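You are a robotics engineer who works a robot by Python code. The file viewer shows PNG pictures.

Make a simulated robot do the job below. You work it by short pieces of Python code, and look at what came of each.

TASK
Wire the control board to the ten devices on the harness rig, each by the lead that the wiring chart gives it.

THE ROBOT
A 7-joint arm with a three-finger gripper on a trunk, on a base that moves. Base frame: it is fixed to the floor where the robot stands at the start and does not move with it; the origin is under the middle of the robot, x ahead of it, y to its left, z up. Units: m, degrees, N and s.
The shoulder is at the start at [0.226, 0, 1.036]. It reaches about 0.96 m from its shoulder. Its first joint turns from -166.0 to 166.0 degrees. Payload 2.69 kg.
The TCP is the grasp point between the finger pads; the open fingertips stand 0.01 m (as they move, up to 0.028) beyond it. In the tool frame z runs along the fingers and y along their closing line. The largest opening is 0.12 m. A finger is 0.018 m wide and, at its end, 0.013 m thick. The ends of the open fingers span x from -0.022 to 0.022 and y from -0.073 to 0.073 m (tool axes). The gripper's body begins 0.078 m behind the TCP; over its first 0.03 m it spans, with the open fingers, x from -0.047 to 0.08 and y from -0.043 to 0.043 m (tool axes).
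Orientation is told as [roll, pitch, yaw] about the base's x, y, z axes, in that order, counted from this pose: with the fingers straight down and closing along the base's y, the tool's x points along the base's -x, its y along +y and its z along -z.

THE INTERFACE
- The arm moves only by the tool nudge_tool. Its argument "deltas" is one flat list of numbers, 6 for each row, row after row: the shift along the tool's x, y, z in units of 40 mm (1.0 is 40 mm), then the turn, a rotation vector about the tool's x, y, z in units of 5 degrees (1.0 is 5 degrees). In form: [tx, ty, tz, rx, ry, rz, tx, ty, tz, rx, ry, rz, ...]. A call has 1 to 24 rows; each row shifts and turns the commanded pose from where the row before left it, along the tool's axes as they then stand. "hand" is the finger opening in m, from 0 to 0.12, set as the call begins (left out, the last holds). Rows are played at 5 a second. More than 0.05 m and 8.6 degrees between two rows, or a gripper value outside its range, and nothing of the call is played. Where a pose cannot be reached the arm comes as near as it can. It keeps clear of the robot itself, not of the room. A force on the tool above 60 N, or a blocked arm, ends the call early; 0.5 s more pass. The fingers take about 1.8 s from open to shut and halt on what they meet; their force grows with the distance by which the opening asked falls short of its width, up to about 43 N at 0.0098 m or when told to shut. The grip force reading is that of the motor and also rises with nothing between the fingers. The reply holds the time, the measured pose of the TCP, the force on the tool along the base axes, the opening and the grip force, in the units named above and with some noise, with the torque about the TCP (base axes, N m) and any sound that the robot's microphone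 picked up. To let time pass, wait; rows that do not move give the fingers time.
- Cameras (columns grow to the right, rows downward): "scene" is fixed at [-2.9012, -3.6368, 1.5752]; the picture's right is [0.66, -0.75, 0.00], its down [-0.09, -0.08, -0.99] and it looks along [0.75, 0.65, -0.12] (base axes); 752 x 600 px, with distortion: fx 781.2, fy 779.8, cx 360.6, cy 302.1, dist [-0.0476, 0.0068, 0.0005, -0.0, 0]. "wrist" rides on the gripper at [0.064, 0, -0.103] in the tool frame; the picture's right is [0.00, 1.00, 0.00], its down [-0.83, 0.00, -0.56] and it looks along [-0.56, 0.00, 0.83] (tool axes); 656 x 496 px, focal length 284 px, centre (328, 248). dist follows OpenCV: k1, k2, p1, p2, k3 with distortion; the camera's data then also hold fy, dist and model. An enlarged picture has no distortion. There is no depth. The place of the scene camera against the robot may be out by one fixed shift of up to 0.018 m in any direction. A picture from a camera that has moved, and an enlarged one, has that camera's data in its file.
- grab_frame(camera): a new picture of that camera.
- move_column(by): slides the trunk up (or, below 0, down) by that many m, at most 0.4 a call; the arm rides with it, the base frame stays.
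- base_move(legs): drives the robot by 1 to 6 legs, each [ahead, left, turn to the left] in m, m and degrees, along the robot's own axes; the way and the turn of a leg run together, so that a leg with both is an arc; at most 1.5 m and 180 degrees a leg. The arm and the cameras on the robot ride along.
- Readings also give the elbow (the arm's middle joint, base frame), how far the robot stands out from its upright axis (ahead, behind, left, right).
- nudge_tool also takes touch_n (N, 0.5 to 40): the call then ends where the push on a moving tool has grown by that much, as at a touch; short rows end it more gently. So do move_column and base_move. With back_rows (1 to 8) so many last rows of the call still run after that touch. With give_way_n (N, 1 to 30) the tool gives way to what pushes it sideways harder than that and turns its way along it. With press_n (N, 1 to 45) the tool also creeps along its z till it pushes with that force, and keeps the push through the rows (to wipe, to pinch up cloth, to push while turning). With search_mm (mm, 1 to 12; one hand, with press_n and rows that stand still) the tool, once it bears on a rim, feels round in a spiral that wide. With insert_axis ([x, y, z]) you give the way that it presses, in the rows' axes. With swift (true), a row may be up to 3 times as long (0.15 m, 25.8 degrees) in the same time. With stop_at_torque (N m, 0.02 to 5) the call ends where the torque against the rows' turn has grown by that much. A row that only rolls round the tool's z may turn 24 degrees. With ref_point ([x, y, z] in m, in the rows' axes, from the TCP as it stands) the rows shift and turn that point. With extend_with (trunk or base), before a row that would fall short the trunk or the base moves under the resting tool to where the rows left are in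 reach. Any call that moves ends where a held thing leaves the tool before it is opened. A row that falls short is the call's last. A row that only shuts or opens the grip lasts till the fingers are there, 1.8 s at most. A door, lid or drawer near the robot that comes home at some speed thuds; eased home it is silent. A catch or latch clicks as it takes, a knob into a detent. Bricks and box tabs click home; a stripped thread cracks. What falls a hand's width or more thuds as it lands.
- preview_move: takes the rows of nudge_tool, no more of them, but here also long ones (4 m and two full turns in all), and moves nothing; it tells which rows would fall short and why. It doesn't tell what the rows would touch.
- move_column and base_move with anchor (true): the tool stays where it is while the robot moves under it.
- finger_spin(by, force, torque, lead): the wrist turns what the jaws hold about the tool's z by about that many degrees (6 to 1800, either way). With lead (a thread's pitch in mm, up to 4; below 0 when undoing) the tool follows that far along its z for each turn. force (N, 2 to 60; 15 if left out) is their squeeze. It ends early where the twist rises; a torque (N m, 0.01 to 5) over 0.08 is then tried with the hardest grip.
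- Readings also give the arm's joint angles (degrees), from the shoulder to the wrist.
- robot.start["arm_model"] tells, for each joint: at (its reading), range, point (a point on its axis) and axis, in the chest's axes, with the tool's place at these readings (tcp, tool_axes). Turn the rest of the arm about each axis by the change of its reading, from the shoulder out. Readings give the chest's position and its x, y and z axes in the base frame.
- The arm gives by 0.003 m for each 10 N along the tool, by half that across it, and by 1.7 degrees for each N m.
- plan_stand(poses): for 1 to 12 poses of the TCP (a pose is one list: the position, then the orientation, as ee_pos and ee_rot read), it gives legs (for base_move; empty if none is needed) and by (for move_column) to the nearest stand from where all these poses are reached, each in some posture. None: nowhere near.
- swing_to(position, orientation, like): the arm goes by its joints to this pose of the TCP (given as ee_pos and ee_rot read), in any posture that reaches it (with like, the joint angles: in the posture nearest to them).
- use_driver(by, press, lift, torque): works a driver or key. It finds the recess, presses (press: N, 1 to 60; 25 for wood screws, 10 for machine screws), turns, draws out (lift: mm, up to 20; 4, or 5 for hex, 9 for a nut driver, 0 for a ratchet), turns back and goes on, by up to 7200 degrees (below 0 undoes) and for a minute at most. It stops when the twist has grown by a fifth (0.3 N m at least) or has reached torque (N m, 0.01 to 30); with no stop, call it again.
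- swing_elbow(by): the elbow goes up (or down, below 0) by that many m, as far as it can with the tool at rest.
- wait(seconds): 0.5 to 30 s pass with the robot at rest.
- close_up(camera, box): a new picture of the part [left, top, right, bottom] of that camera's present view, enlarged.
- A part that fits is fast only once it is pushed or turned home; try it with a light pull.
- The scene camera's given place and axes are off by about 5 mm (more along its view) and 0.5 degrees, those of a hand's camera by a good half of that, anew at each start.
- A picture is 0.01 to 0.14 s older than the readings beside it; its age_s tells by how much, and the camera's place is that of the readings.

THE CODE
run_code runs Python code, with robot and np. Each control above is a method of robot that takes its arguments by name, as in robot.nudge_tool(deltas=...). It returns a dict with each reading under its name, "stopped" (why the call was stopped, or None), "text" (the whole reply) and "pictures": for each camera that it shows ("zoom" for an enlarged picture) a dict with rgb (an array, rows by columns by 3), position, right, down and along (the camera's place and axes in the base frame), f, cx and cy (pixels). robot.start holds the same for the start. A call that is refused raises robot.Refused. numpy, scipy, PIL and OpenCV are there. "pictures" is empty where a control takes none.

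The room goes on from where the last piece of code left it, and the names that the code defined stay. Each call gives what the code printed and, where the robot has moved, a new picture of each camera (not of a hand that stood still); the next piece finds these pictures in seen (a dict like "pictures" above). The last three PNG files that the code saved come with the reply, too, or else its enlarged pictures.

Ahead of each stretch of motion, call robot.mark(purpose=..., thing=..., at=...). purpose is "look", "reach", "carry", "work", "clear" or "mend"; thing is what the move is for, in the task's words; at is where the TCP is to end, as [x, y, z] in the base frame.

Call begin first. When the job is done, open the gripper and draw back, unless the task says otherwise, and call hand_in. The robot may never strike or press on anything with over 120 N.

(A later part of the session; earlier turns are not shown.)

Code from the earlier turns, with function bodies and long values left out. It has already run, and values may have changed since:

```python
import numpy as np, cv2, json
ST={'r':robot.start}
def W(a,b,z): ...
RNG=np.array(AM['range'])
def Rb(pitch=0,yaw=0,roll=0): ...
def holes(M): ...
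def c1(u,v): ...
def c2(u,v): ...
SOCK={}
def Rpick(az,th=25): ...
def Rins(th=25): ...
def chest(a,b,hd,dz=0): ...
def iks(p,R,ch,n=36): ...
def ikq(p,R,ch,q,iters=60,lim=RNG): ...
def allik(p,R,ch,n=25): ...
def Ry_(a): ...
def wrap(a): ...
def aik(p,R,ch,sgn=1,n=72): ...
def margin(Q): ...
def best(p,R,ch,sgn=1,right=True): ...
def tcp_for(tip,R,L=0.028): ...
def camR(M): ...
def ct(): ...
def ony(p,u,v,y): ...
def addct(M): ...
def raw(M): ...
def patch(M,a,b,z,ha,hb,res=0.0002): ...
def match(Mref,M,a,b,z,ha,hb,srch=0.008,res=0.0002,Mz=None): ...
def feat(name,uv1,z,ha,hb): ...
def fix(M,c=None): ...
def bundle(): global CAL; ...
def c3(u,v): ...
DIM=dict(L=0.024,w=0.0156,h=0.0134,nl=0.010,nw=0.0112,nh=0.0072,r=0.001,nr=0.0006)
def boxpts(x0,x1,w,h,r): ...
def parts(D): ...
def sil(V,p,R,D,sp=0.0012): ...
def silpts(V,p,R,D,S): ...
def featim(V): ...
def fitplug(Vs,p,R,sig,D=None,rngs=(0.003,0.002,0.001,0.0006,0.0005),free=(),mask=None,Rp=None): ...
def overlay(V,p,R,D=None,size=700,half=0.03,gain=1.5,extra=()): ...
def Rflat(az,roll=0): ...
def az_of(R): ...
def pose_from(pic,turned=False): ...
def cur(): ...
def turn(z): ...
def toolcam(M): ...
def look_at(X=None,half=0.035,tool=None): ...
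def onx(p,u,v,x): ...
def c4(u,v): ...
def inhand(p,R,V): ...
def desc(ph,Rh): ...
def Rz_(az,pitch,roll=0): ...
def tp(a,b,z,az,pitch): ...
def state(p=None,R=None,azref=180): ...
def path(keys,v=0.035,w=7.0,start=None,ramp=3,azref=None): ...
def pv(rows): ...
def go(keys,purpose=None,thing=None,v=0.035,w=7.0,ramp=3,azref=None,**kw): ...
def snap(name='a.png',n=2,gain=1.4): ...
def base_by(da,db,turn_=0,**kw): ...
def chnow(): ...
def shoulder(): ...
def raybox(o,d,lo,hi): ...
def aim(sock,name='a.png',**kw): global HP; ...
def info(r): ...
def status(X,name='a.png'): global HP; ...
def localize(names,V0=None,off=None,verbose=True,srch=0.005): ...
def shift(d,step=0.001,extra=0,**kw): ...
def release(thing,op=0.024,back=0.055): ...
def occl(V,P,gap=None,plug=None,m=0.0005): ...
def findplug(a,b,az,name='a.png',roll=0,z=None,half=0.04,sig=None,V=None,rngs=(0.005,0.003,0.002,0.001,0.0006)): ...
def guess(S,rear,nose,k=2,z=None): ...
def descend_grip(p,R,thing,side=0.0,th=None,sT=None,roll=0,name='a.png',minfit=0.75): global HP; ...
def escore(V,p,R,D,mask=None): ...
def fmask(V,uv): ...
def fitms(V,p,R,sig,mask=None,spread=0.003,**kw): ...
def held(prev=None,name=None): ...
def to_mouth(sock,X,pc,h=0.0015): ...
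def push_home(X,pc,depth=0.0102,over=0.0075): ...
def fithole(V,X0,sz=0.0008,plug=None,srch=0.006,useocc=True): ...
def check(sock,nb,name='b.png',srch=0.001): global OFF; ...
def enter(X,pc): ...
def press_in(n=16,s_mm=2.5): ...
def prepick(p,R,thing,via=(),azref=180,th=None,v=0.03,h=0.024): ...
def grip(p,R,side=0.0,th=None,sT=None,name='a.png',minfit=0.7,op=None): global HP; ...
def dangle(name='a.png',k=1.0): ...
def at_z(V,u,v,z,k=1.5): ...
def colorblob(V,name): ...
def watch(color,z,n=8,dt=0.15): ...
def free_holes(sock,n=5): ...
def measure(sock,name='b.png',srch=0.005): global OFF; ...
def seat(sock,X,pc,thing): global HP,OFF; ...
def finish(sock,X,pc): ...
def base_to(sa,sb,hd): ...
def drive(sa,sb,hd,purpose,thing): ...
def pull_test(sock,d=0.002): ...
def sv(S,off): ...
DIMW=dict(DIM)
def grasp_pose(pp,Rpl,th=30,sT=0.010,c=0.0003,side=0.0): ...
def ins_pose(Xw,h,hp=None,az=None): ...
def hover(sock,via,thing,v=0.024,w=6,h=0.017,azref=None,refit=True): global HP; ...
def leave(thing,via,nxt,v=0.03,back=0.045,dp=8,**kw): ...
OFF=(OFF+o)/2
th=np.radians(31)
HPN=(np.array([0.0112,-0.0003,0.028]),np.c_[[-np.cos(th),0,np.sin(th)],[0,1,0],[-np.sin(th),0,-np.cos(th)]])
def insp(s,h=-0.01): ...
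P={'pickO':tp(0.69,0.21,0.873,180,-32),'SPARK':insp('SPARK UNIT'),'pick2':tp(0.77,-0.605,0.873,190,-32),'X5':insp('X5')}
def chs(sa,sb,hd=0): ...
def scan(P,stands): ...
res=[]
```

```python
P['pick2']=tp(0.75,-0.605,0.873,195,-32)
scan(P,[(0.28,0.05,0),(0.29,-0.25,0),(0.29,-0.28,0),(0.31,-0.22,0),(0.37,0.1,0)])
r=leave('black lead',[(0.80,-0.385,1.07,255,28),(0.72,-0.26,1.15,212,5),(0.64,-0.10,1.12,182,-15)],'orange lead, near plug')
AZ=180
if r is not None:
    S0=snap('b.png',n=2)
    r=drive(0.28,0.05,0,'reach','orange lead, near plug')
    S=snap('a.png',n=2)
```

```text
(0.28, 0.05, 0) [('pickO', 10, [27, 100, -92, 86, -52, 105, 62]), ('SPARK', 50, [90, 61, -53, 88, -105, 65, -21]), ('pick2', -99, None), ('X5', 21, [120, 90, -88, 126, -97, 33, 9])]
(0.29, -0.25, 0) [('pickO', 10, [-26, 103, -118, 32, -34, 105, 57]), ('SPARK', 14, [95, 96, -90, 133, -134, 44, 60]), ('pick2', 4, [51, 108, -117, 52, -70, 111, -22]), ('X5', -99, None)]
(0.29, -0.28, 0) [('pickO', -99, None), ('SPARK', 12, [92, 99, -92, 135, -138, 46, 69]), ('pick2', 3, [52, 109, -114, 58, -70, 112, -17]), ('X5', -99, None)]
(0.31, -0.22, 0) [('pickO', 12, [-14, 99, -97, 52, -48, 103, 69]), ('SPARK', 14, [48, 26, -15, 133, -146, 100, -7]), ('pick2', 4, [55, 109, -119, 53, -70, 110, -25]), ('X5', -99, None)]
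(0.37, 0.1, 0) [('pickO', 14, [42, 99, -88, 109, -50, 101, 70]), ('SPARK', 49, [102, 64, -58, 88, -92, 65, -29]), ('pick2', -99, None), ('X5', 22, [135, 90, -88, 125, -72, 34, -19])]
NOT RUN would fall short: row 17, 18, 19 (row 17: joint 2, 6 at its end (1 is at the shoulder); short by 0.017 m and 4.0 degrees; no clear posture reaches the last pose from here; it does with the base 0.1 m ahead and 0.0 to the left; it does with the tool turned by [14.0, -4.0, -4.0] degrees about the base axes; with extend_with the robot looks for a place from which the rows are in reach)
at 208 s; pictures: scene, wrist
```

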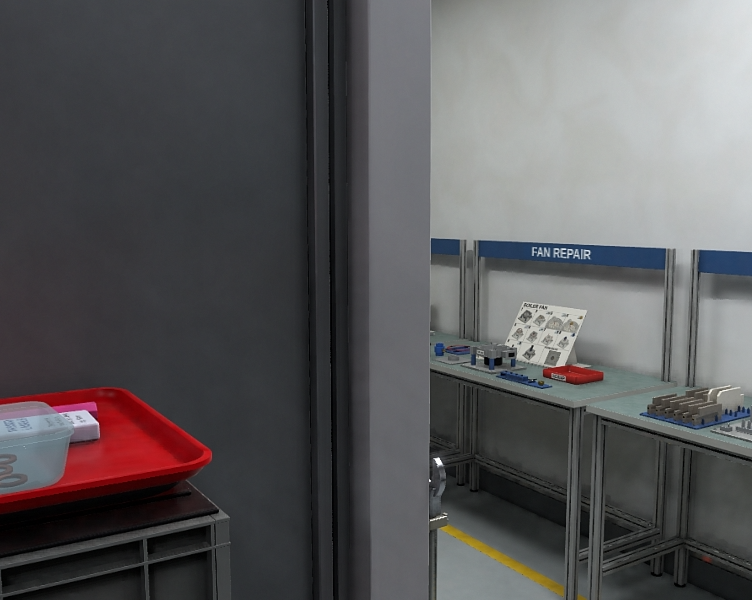

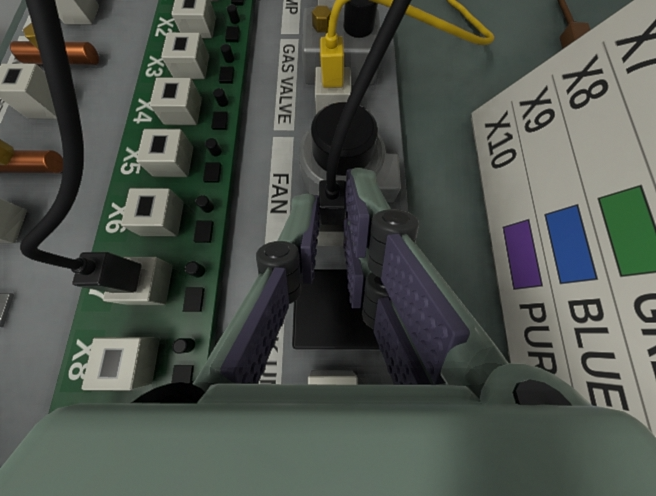

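```python
AZ=270
r=leave('black lead',[(0.80,-0.385,1.07,255,30),(0.72,-0.24,1.14,214,14),(0.62,0.03,1.09,184,0)],'orange lead, near plug')
if r is not None:
    AZ=180
    r=drive(0.31,-0.21,0,'reach','orange lead, near plug')
    S=snap('a.png',n=2)
```

```text
25 rows; t 215.5 tip [  0.615    0.0288   1.0948 183.921    0.6799] F [-0.7, 0.5, 0.1] gap 0.0242 0.0 q [24.6, 120.8, -69.9, 89.6, -58.4, 106.8, 72.4]  []
base [0.0145, -0.2239, -18.5] t 216.8 shoulder [ 0.309 -0.207  1.036] tip [  0.7114   0.0175   1.0942 182.9963   0.4229]
at 217 s; pictures: scene, wrist, a.png
```

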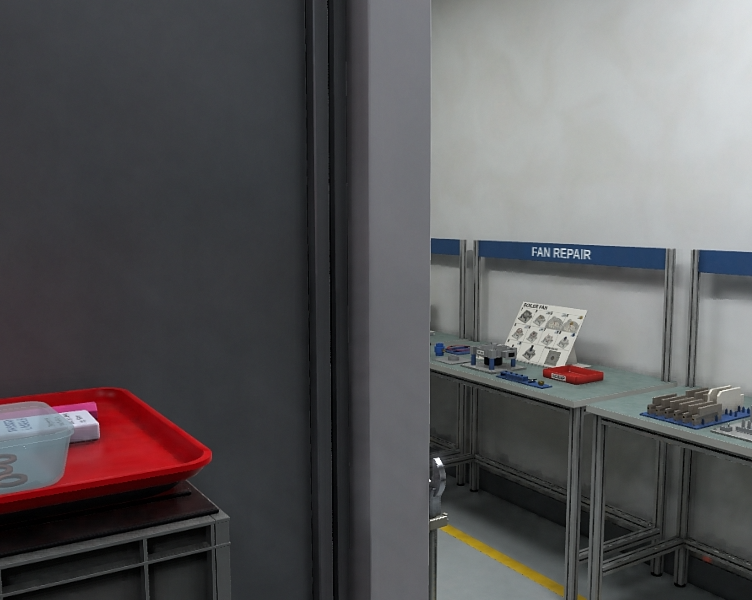

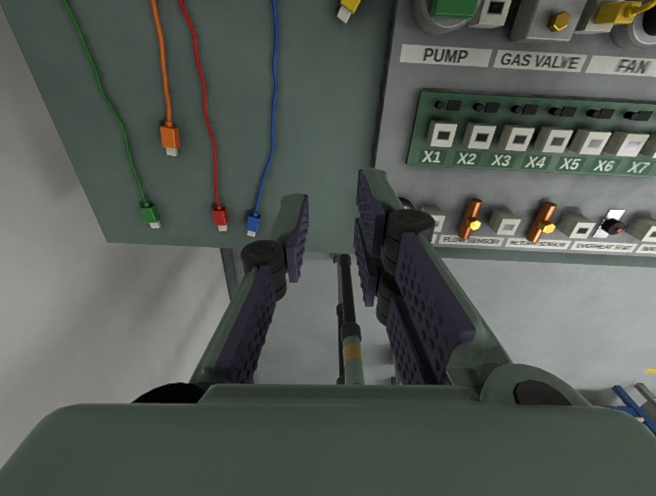

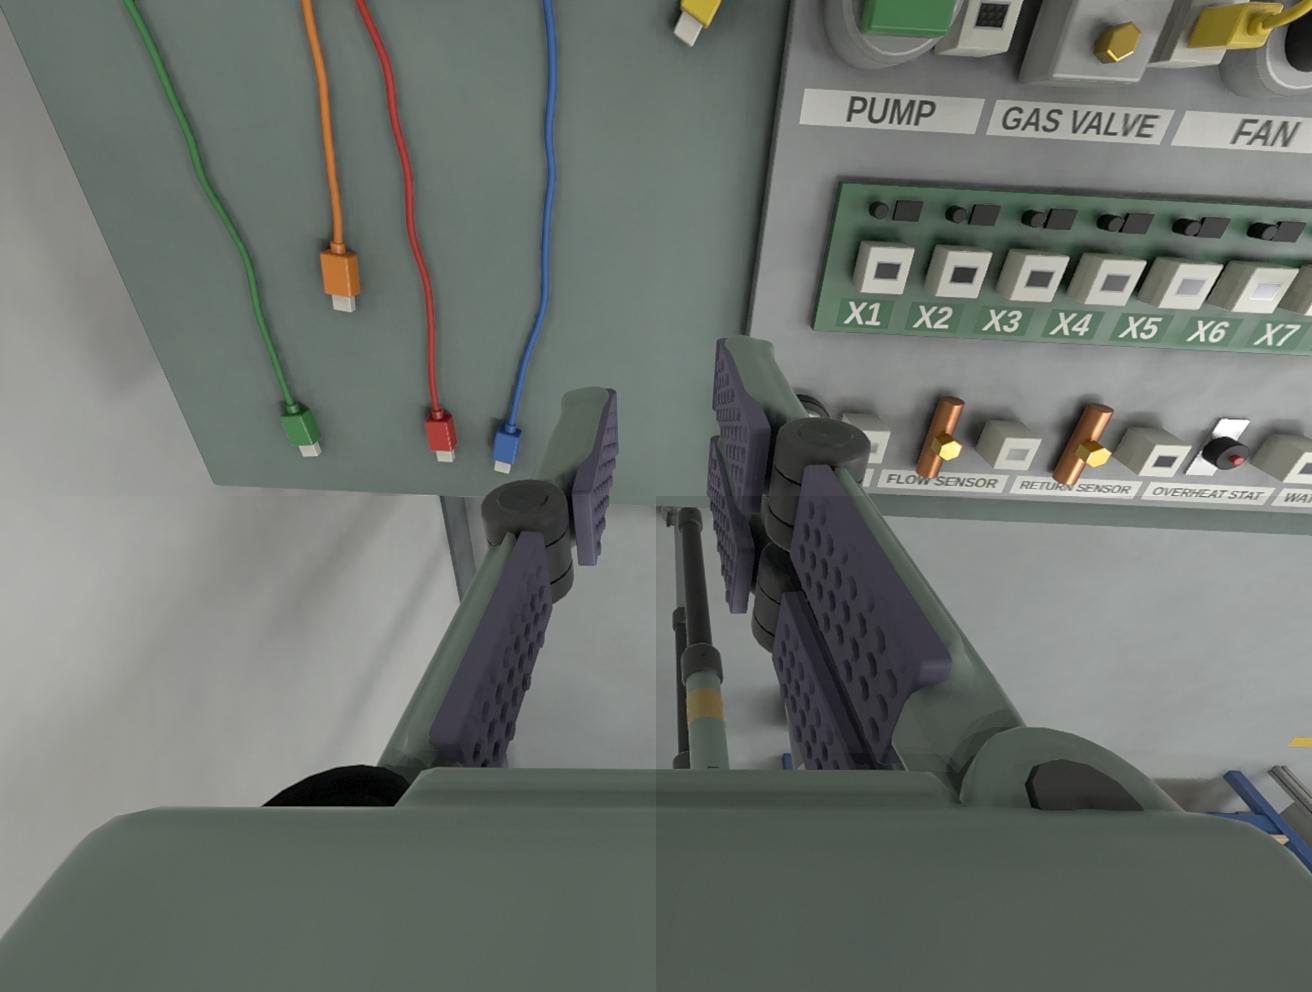

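```python
o=localize(['X1','X2','X3','X4','RETURN SENSOR','PUMP'])
if o is not None: OFF=o
a,b,az=guess(S,(338,250),(345,305),k=1); print(a,b,az)
print(S['rgb'].shape)
```

```text
offset mm [ 0.3 -1.1  1.5] sd/0.1mm [0.07 0.1  0.17] [('X1', 0.96, np.float64(0.36)), ('X2', 0.96, np.float64(0.18)), ('X3', 0.96, np.float64(0.04)), ('X4', 0.93, np.float64(0.12)), ('RETURN SENSOR', 0.69, np.float64(0.68)), ('PUMP', 0.99, np.float64(0.36))]
0.7023445109462633 0.20973170047923168 173.7804171042681
(992, 1312, 3)
at 217 s; pictures: 1021_zoom.png, 1023_zoom.png, 1025_zoom.png
```

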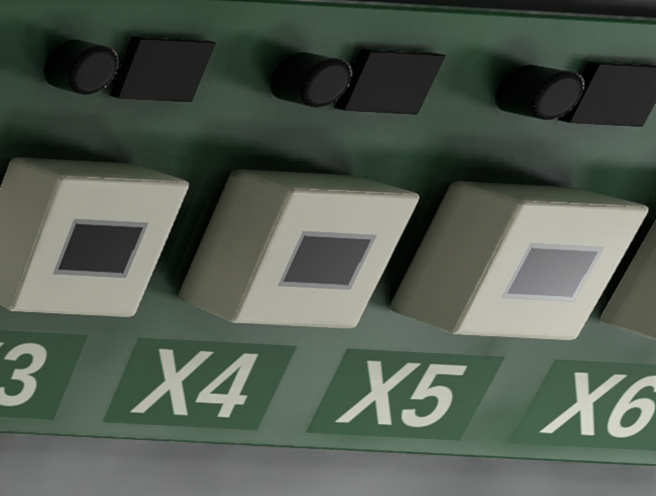

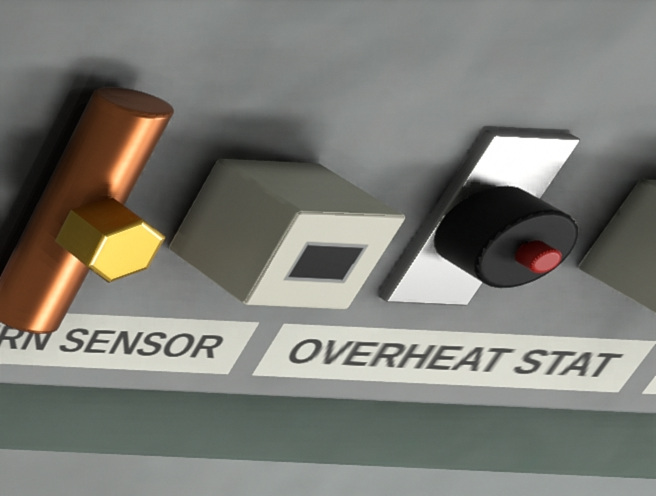

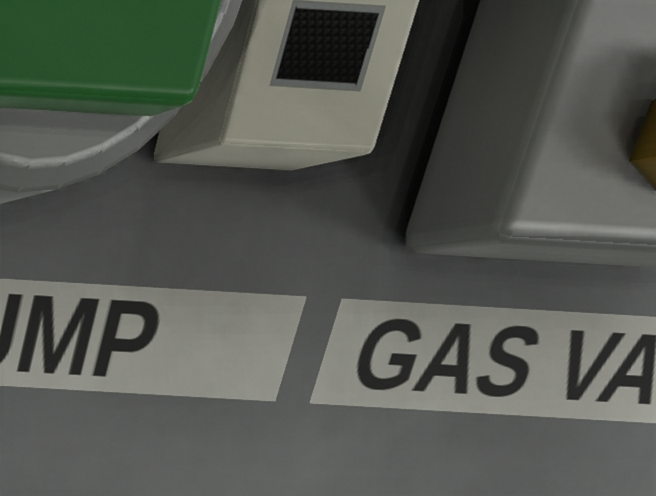

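```python
p,R,V=findplug(a,b,az,name='b.png')
r=prepick(p,R,'orange lead, near plug',via=[(0.70,0.15,0.99,178,-20)])
if r is not None: S=snap('a.png',n=2)
```

```text
plug [0.701  0.2088 0.8695] az 172.7 up [-0.   -0.02  1.  ] fit 1.0 79
12 rows; t 220.3 tip [  0.6929   0.2077   0.9017 173.0805 -31.9968] F [0.4, 0.1, 0.0] gap 0.0242 0.1 q [-8.3, 98.2, -89.5, 57.2, -52.0, 103.0, 77.9]  []
at 220 s; pictures: scene, wrist, b.png, a.png
```

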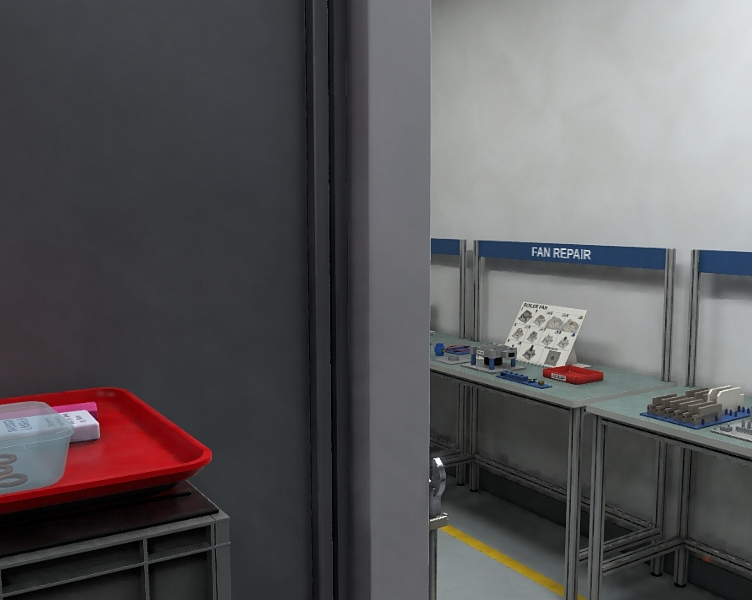

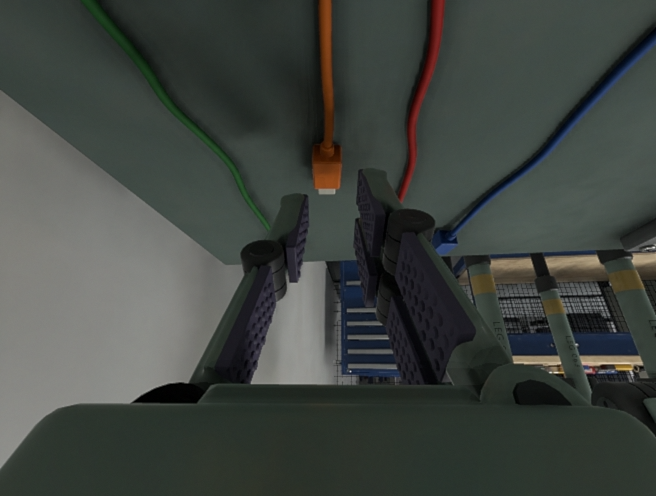

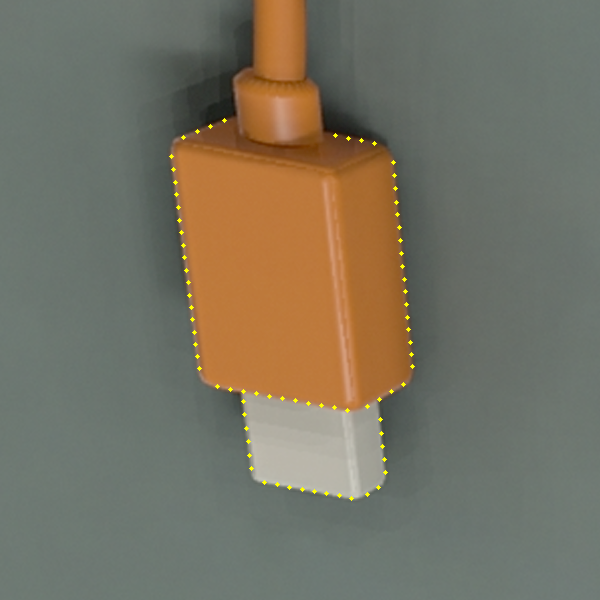

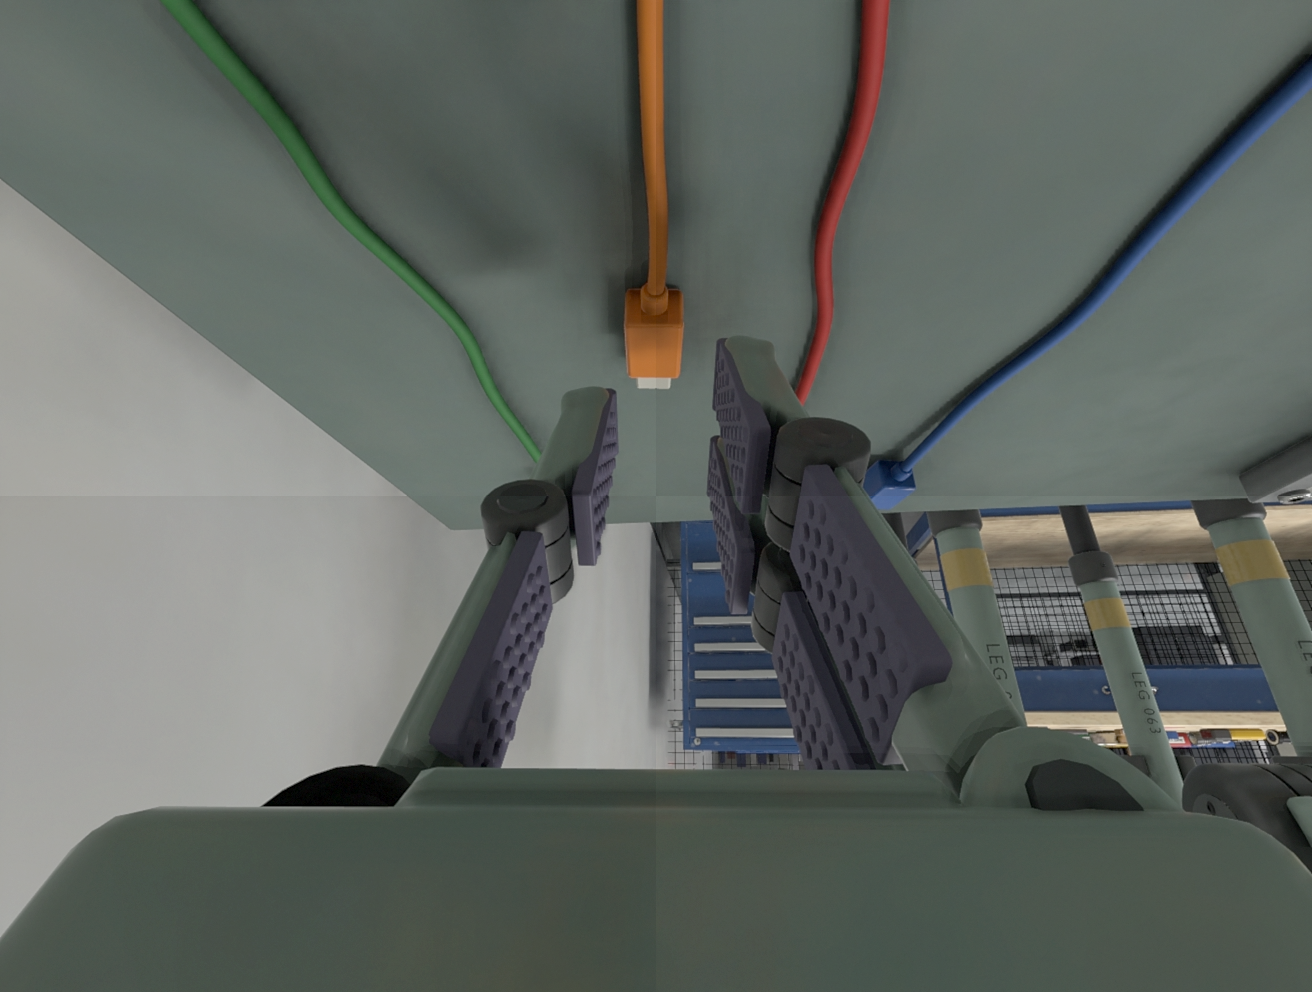

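```python
ok=grip(p,R,name='b.png'); print(ok)
if ok:
    r=go([(0.70,0.208,0.915,174,-26),(0.77,0.20,1.01,184,5),(0.85,0.185,1.09,200,38)],'carry','orange lead to SPARK UNIT',v=0.028,w=6,azref=180)
    S=snap('a.png',n=2)
```

```text
to go [ -1.5   3.4 -27.1] turn 0.3 fit 1.0 0.99 plug [0.7018 0.2098 0.8704] up [0. 0. 1.]
 F [0.7, 0.76, 1.61]
left [ 0.8 -0.7 -0. ] 1.0 0.98
({'time_s': 223.3, 'wrist_force': [0.3, -0.3, -0.4], 'mean force': [0.06, 0.22, 0.9], 'moment': [0.01, -0.01, 0.02], 'finger_gap': 0.0159, 'grip_force': 42.6}, [])
in hand {'pos': [11.0, -0.4, 28.0], 'theta': np.float64(31.5), 'yaw': np.float64(0.7), 'roll': np.float64(0.2)} 0.86 0.96
True
16 rows; t 227.0 tip [  0.8512   0.185    1.0896 200.1199  38.1051] F [-0.7, -0.3, 0.5] gap 0.0159 42.8 q [5.0, 110.7, -72.6, 84.5, -104.4, 90.7, 60.0]  []
at 227 s; pictures: scene, wrist, b.png, a.png
```

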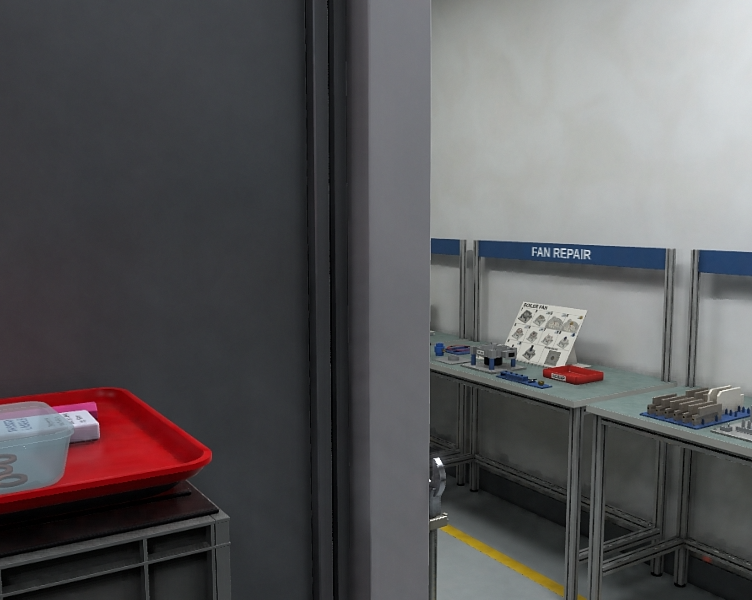

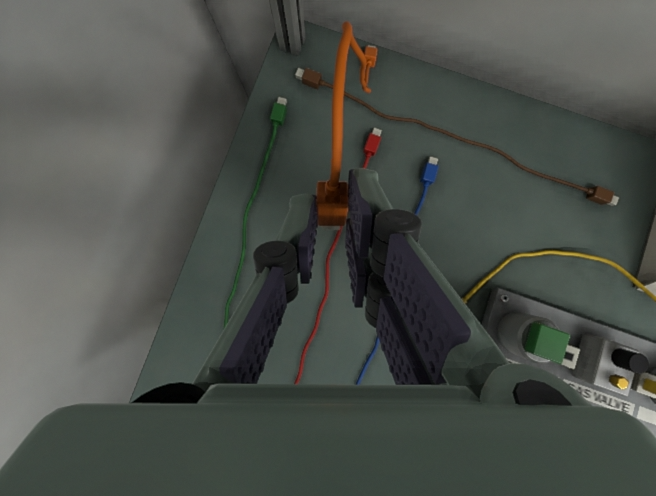

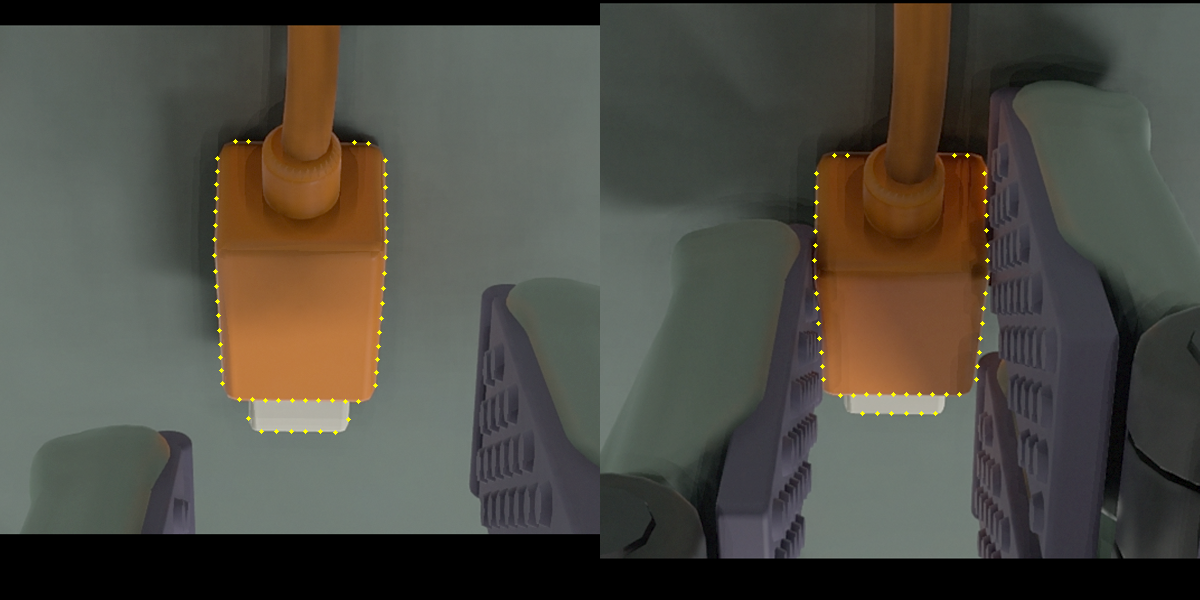

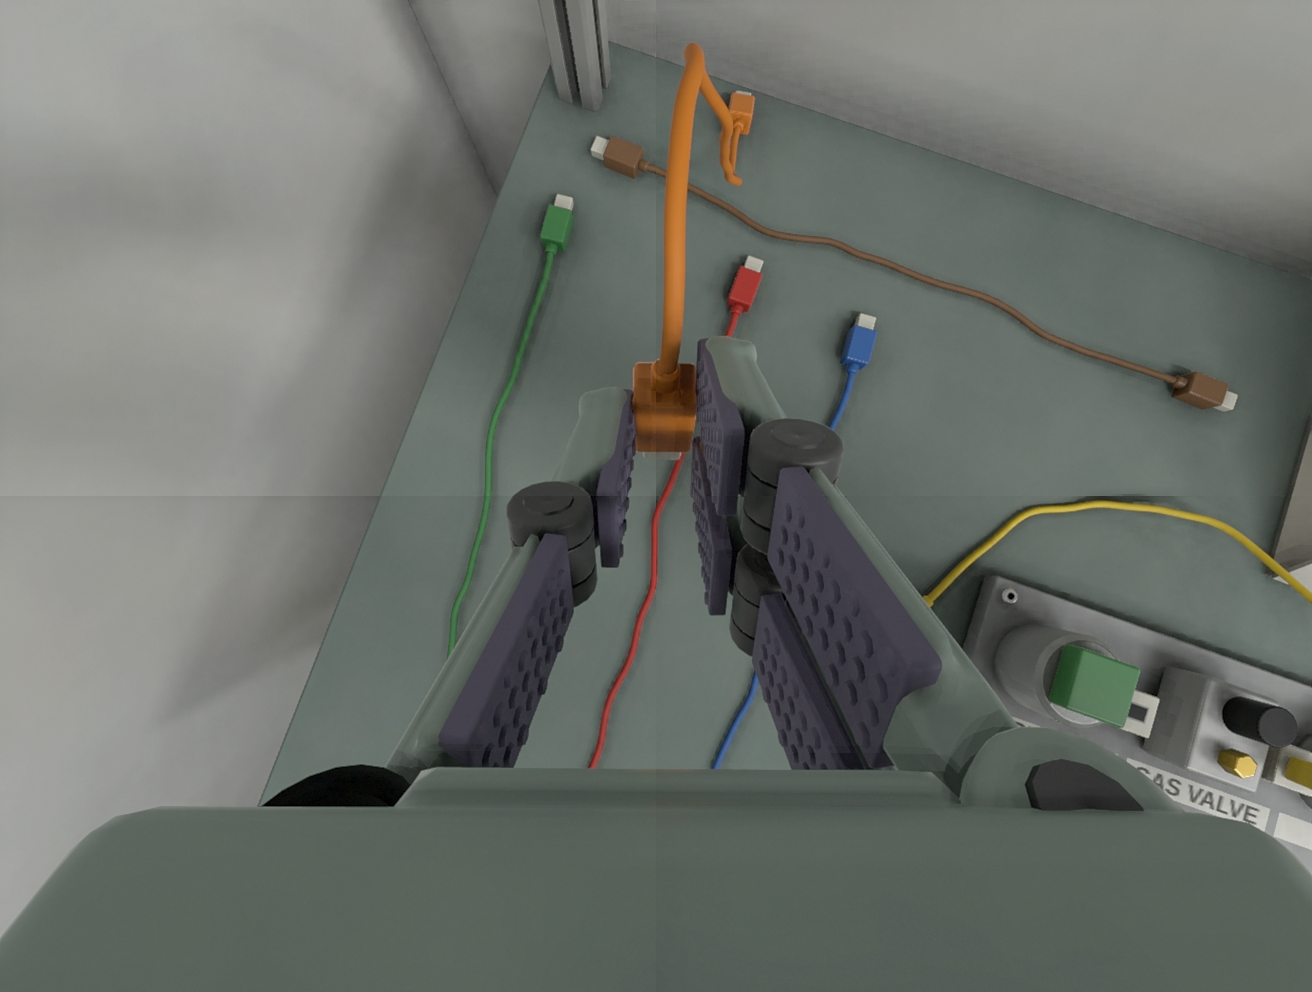

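```python
r=go([(0.94,0.20,1.16,207,54),(0.995,0.20,1.25,210,60),(0.93,0.14,1.31,204,57),(0.74,-0.10,1.34,180,48)],'carry','orange lead to SPARK UNIT',v=0.028,w=6,azref=200)
S=snap('a.png',n=4)
```

```text
NOT RUN 25 would fall short: row 12, 13 (row 12: joint 2, 6 at its end (1 is at the shoulder); short by 0.023 m and 2.0 degrees; another posture of the arm reaches the last pose; with extend_with the robot looks for a place from which the rows are in reach)
at 227 s; pictures: scene, wrist, a.png
```

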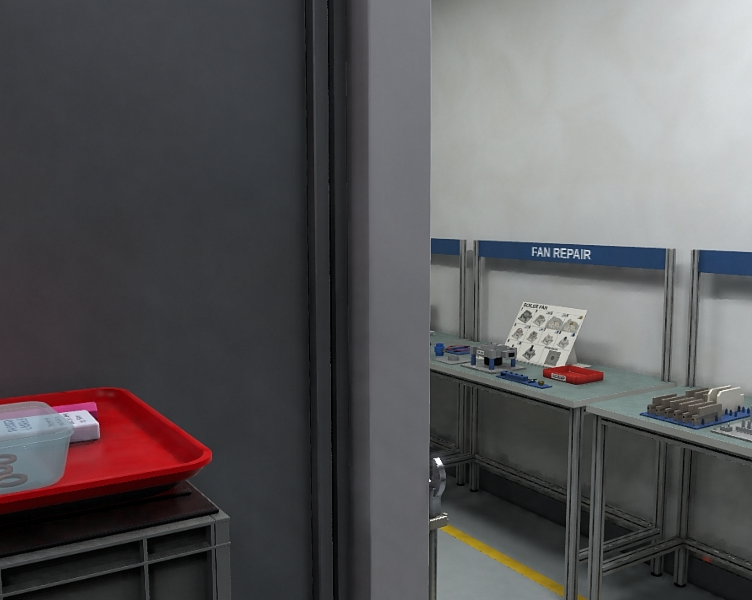

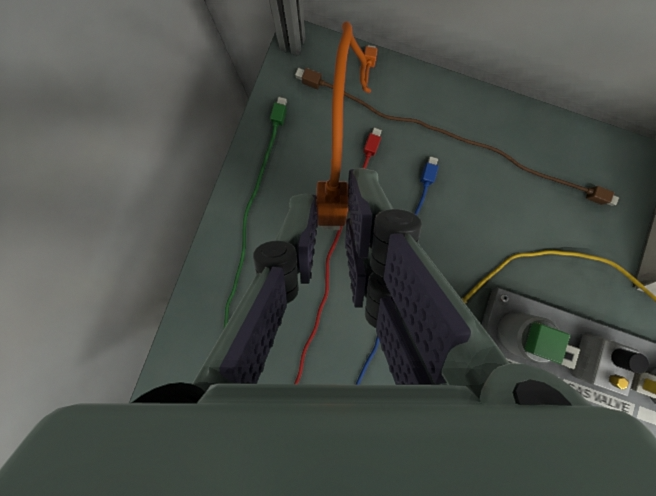

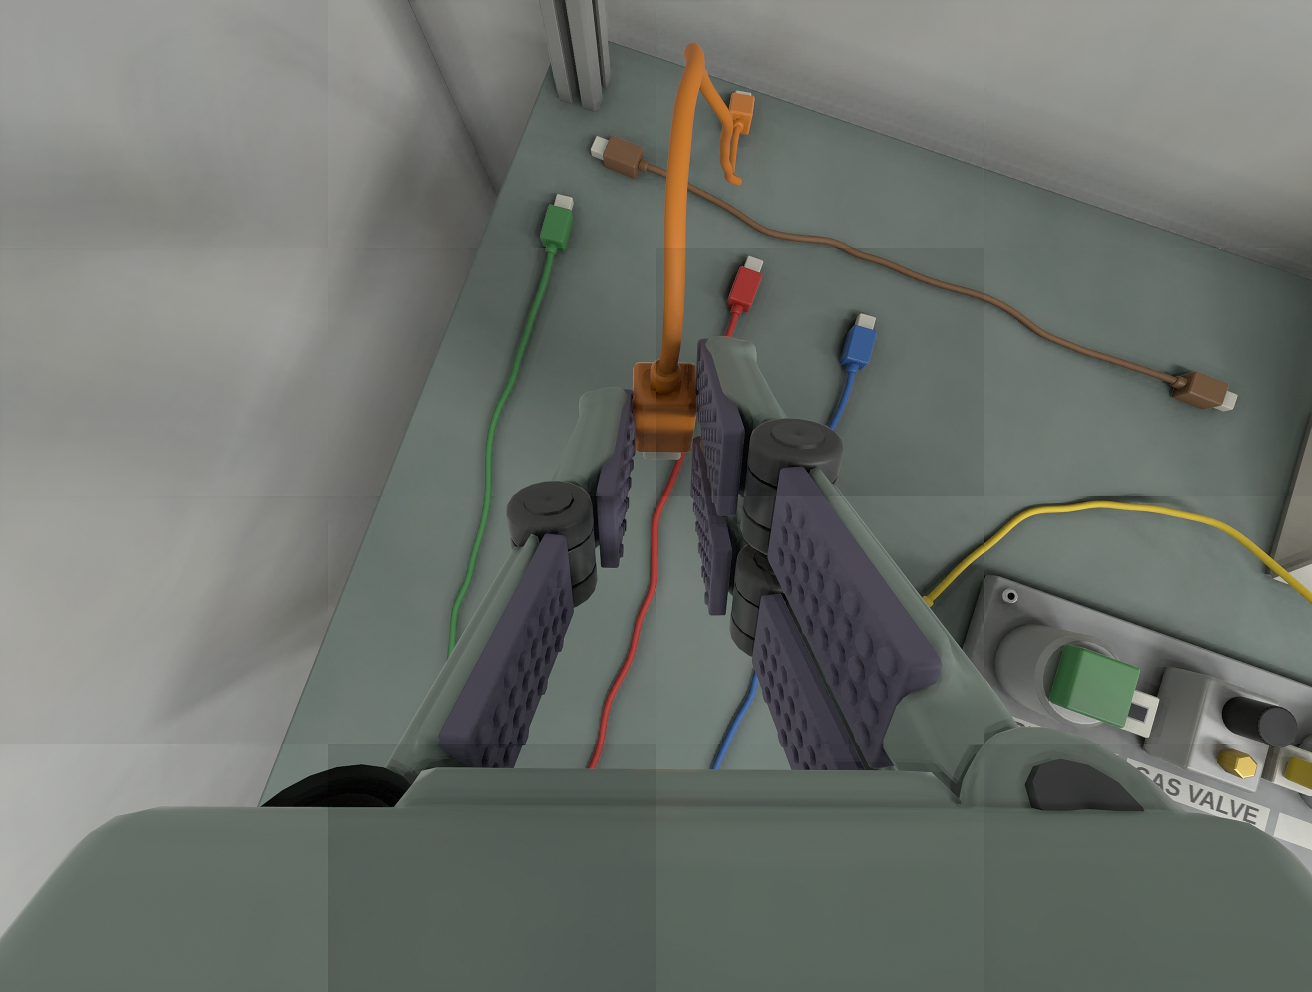

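```python
print(RNG)
def along(keys,ch=None):
    ch=ch or chnow()
    for k in keys:
        m,q=best(*tp(*k),ch); print(k,round(float(m)),None if q is None else q.round().astype(int).tolist())
K1=[(0.94,0.20,1.16,207,54),(0.995,0.20,1.25,210,60),(0.93,0.14,1.31,204,60),(0.80,-0.08,1.34,185,62),(0.74,-0.10,1.34,180,48),(0.74,-0.10,1.34,180,65),(0.70,-0.30,1.34,180,65),(0.70,-0.5,1.34,170,62),(0.70,-0.61,1.25,170,58),(0.80,-0.60,1.12,175,55),(0.85,-0.5,1.05,180,58),(0.83,-0.41,0.96,180,58)]
along(K1)
for K in ([K1[0],K1[1],K1[2],K1[3]],[K1[0],K1[1],K1[2],K1[3],K1[6],K1[7],K1[8]],[K1[0],K1[1],K1[2],K1[3]]+K1[6:]):
    print(pv(path(K,0.028,6,azref=200)[0]))
```

```text
[[-164.  164.]
 [ -66.  124.]
 [-147.  147.]
 [   2.  147.]
 [-164.  164.]
 [-115.  115.]
 [-172.  172.]]
(0.94, 0.2, 1.16, 207, 54) 21 [-6, 90, -43, 77, -142, 94, 33]
(0.995, 0.2, 1.25, 210, 60) 15 [-14, 98, -32, 57, -148, 85, 18]
(0.93, 0.14, 1.31, 204, 60) 12 [-10, 101, -29, 70, -150, 100, 24]
(0.8, -0.08, 1.34, 185, 62) 0 [30, 113, -34, 101, -117, 114, 53]
(0.74, -0.1, 1.34, 180, 48) -9 [32, 122, -33, 93, -101, 124, 60]
(0.74, -0.1, 1.34, 180, 65) -4 [35, 116, -31, 110, -112, 119, 63]
(0.7, -0.3, 1.34, 180, 65) 7 [70, 106, -17, 114, -95, 106, 45]
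(0.7, -0.5, 1.34, 170, 62) 12 [86, 101, -21, 99, -95, 100, 24]
(0.7, -0.61, 1.25, 170, 58) 22 [94, 91, -29, 96, -94, 93, 10]
(0.8, -0.6, 1.12, 175, 55) 31 [89, 81, -42, 99, -102, 84, 6]
(0.85, -0.5, 1.05, 180, 58) 34 [88, 76, -54, 113, -108, 73, 16]
(0.83, -0.41, 0.96, 180, 58) 17 [100, 94, -81, 130, -118, 47, 45]
every row is in reach
every row is in reach
every row is in reach
at 227 s; pictures: scene, wrist
```

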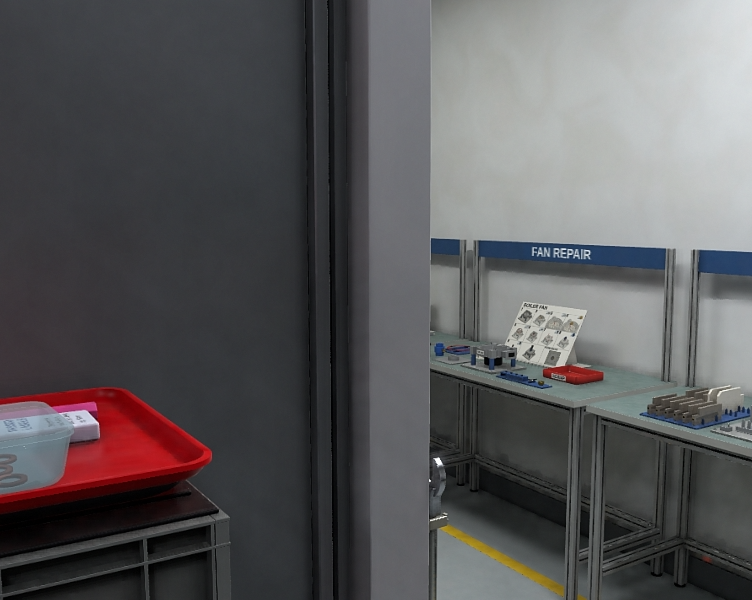

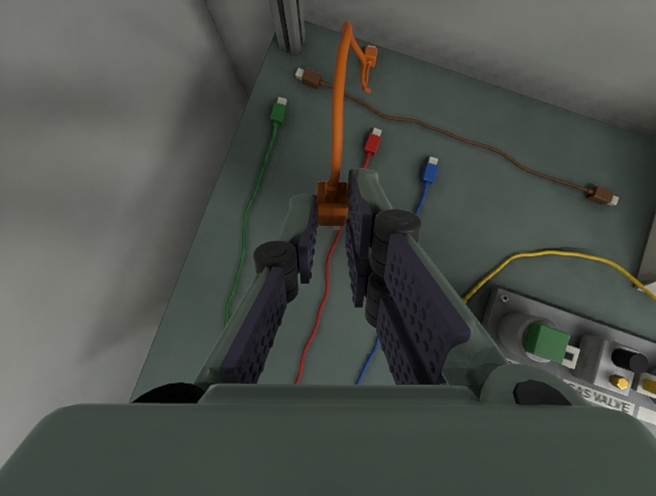

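```python
r=go([K1[0],K1[1],K1[2],(0.79,-0.09,1.34,185,63)],'carry','orange lead to SPARK UNIT',v=0.028,w=6,azref=200)
S=snap('a.png',n=4)
```

```text
24 rows; t 232.5 tip [  0.7894  -0.0886   1.3376 185.0352  62.7944] F [0.7, 0.5, 0.1] gap 0.0159 42.8 q [36.0, 114.9, -35.0, 103.7, -111.5, 108.9, 56.0]  []
at 237 s; pictures: scene, wrist, a.png
```

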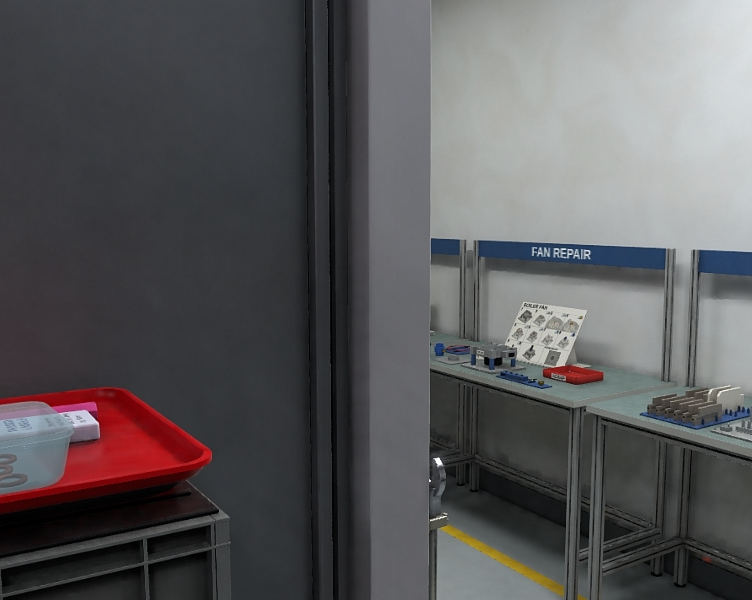

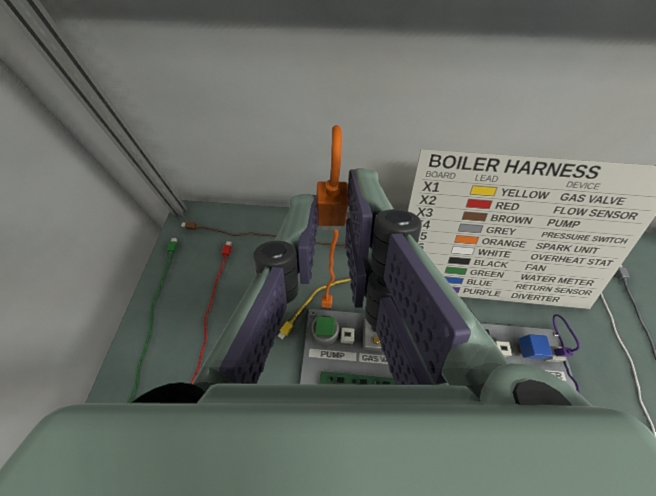

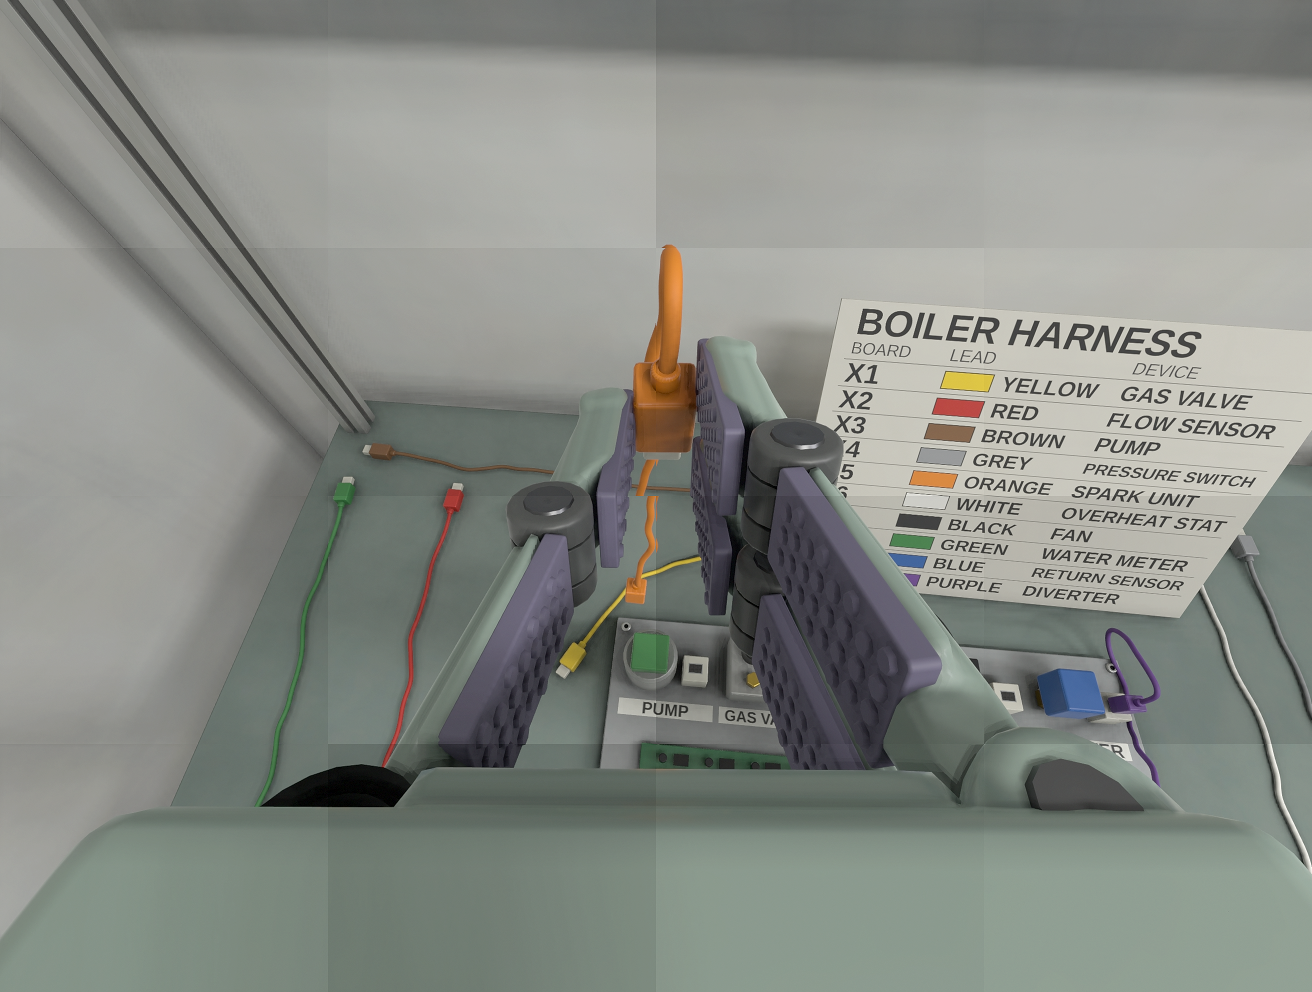

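```python
K2=[(0.70,-0.22,1.385,180,68),(0.64,-0.36,1.385,175,67),(0.64,-0.52,1.34,174,62),(0.665,-0.605,1.245,176,56)]
K3=[(0.70,-0.605,1.195,178,55),(0.77,-0.60,1.14,180,55),(0.83,-0.56,1.08,180,57),(0.845,-0.47,1.02,181,58),(0.83,-0.41,0.93,181,58)]
print(pv(path(K2+K3,0.028,6,azref=180)[0]))
r=go(K2,'carry','orange lead to SPARK UNIT',v=0.028,w=6,azref=180)
S=snap('a.png',n=2); V=dangle('b.png')
```

```text
every row is in reach
25 rows; t 243.6 tip [  0.6651  -0.6049   1.2443 176.0662  56.2141] F [0.5, 0.1, 0.2] gap 0.0159 42.6 q [95.2, 90.1, -25.9, 94.3, -88.5, 97.8, 3.9]  []
at 247 s; pictures: scene, wrist, a.png, b.png
```

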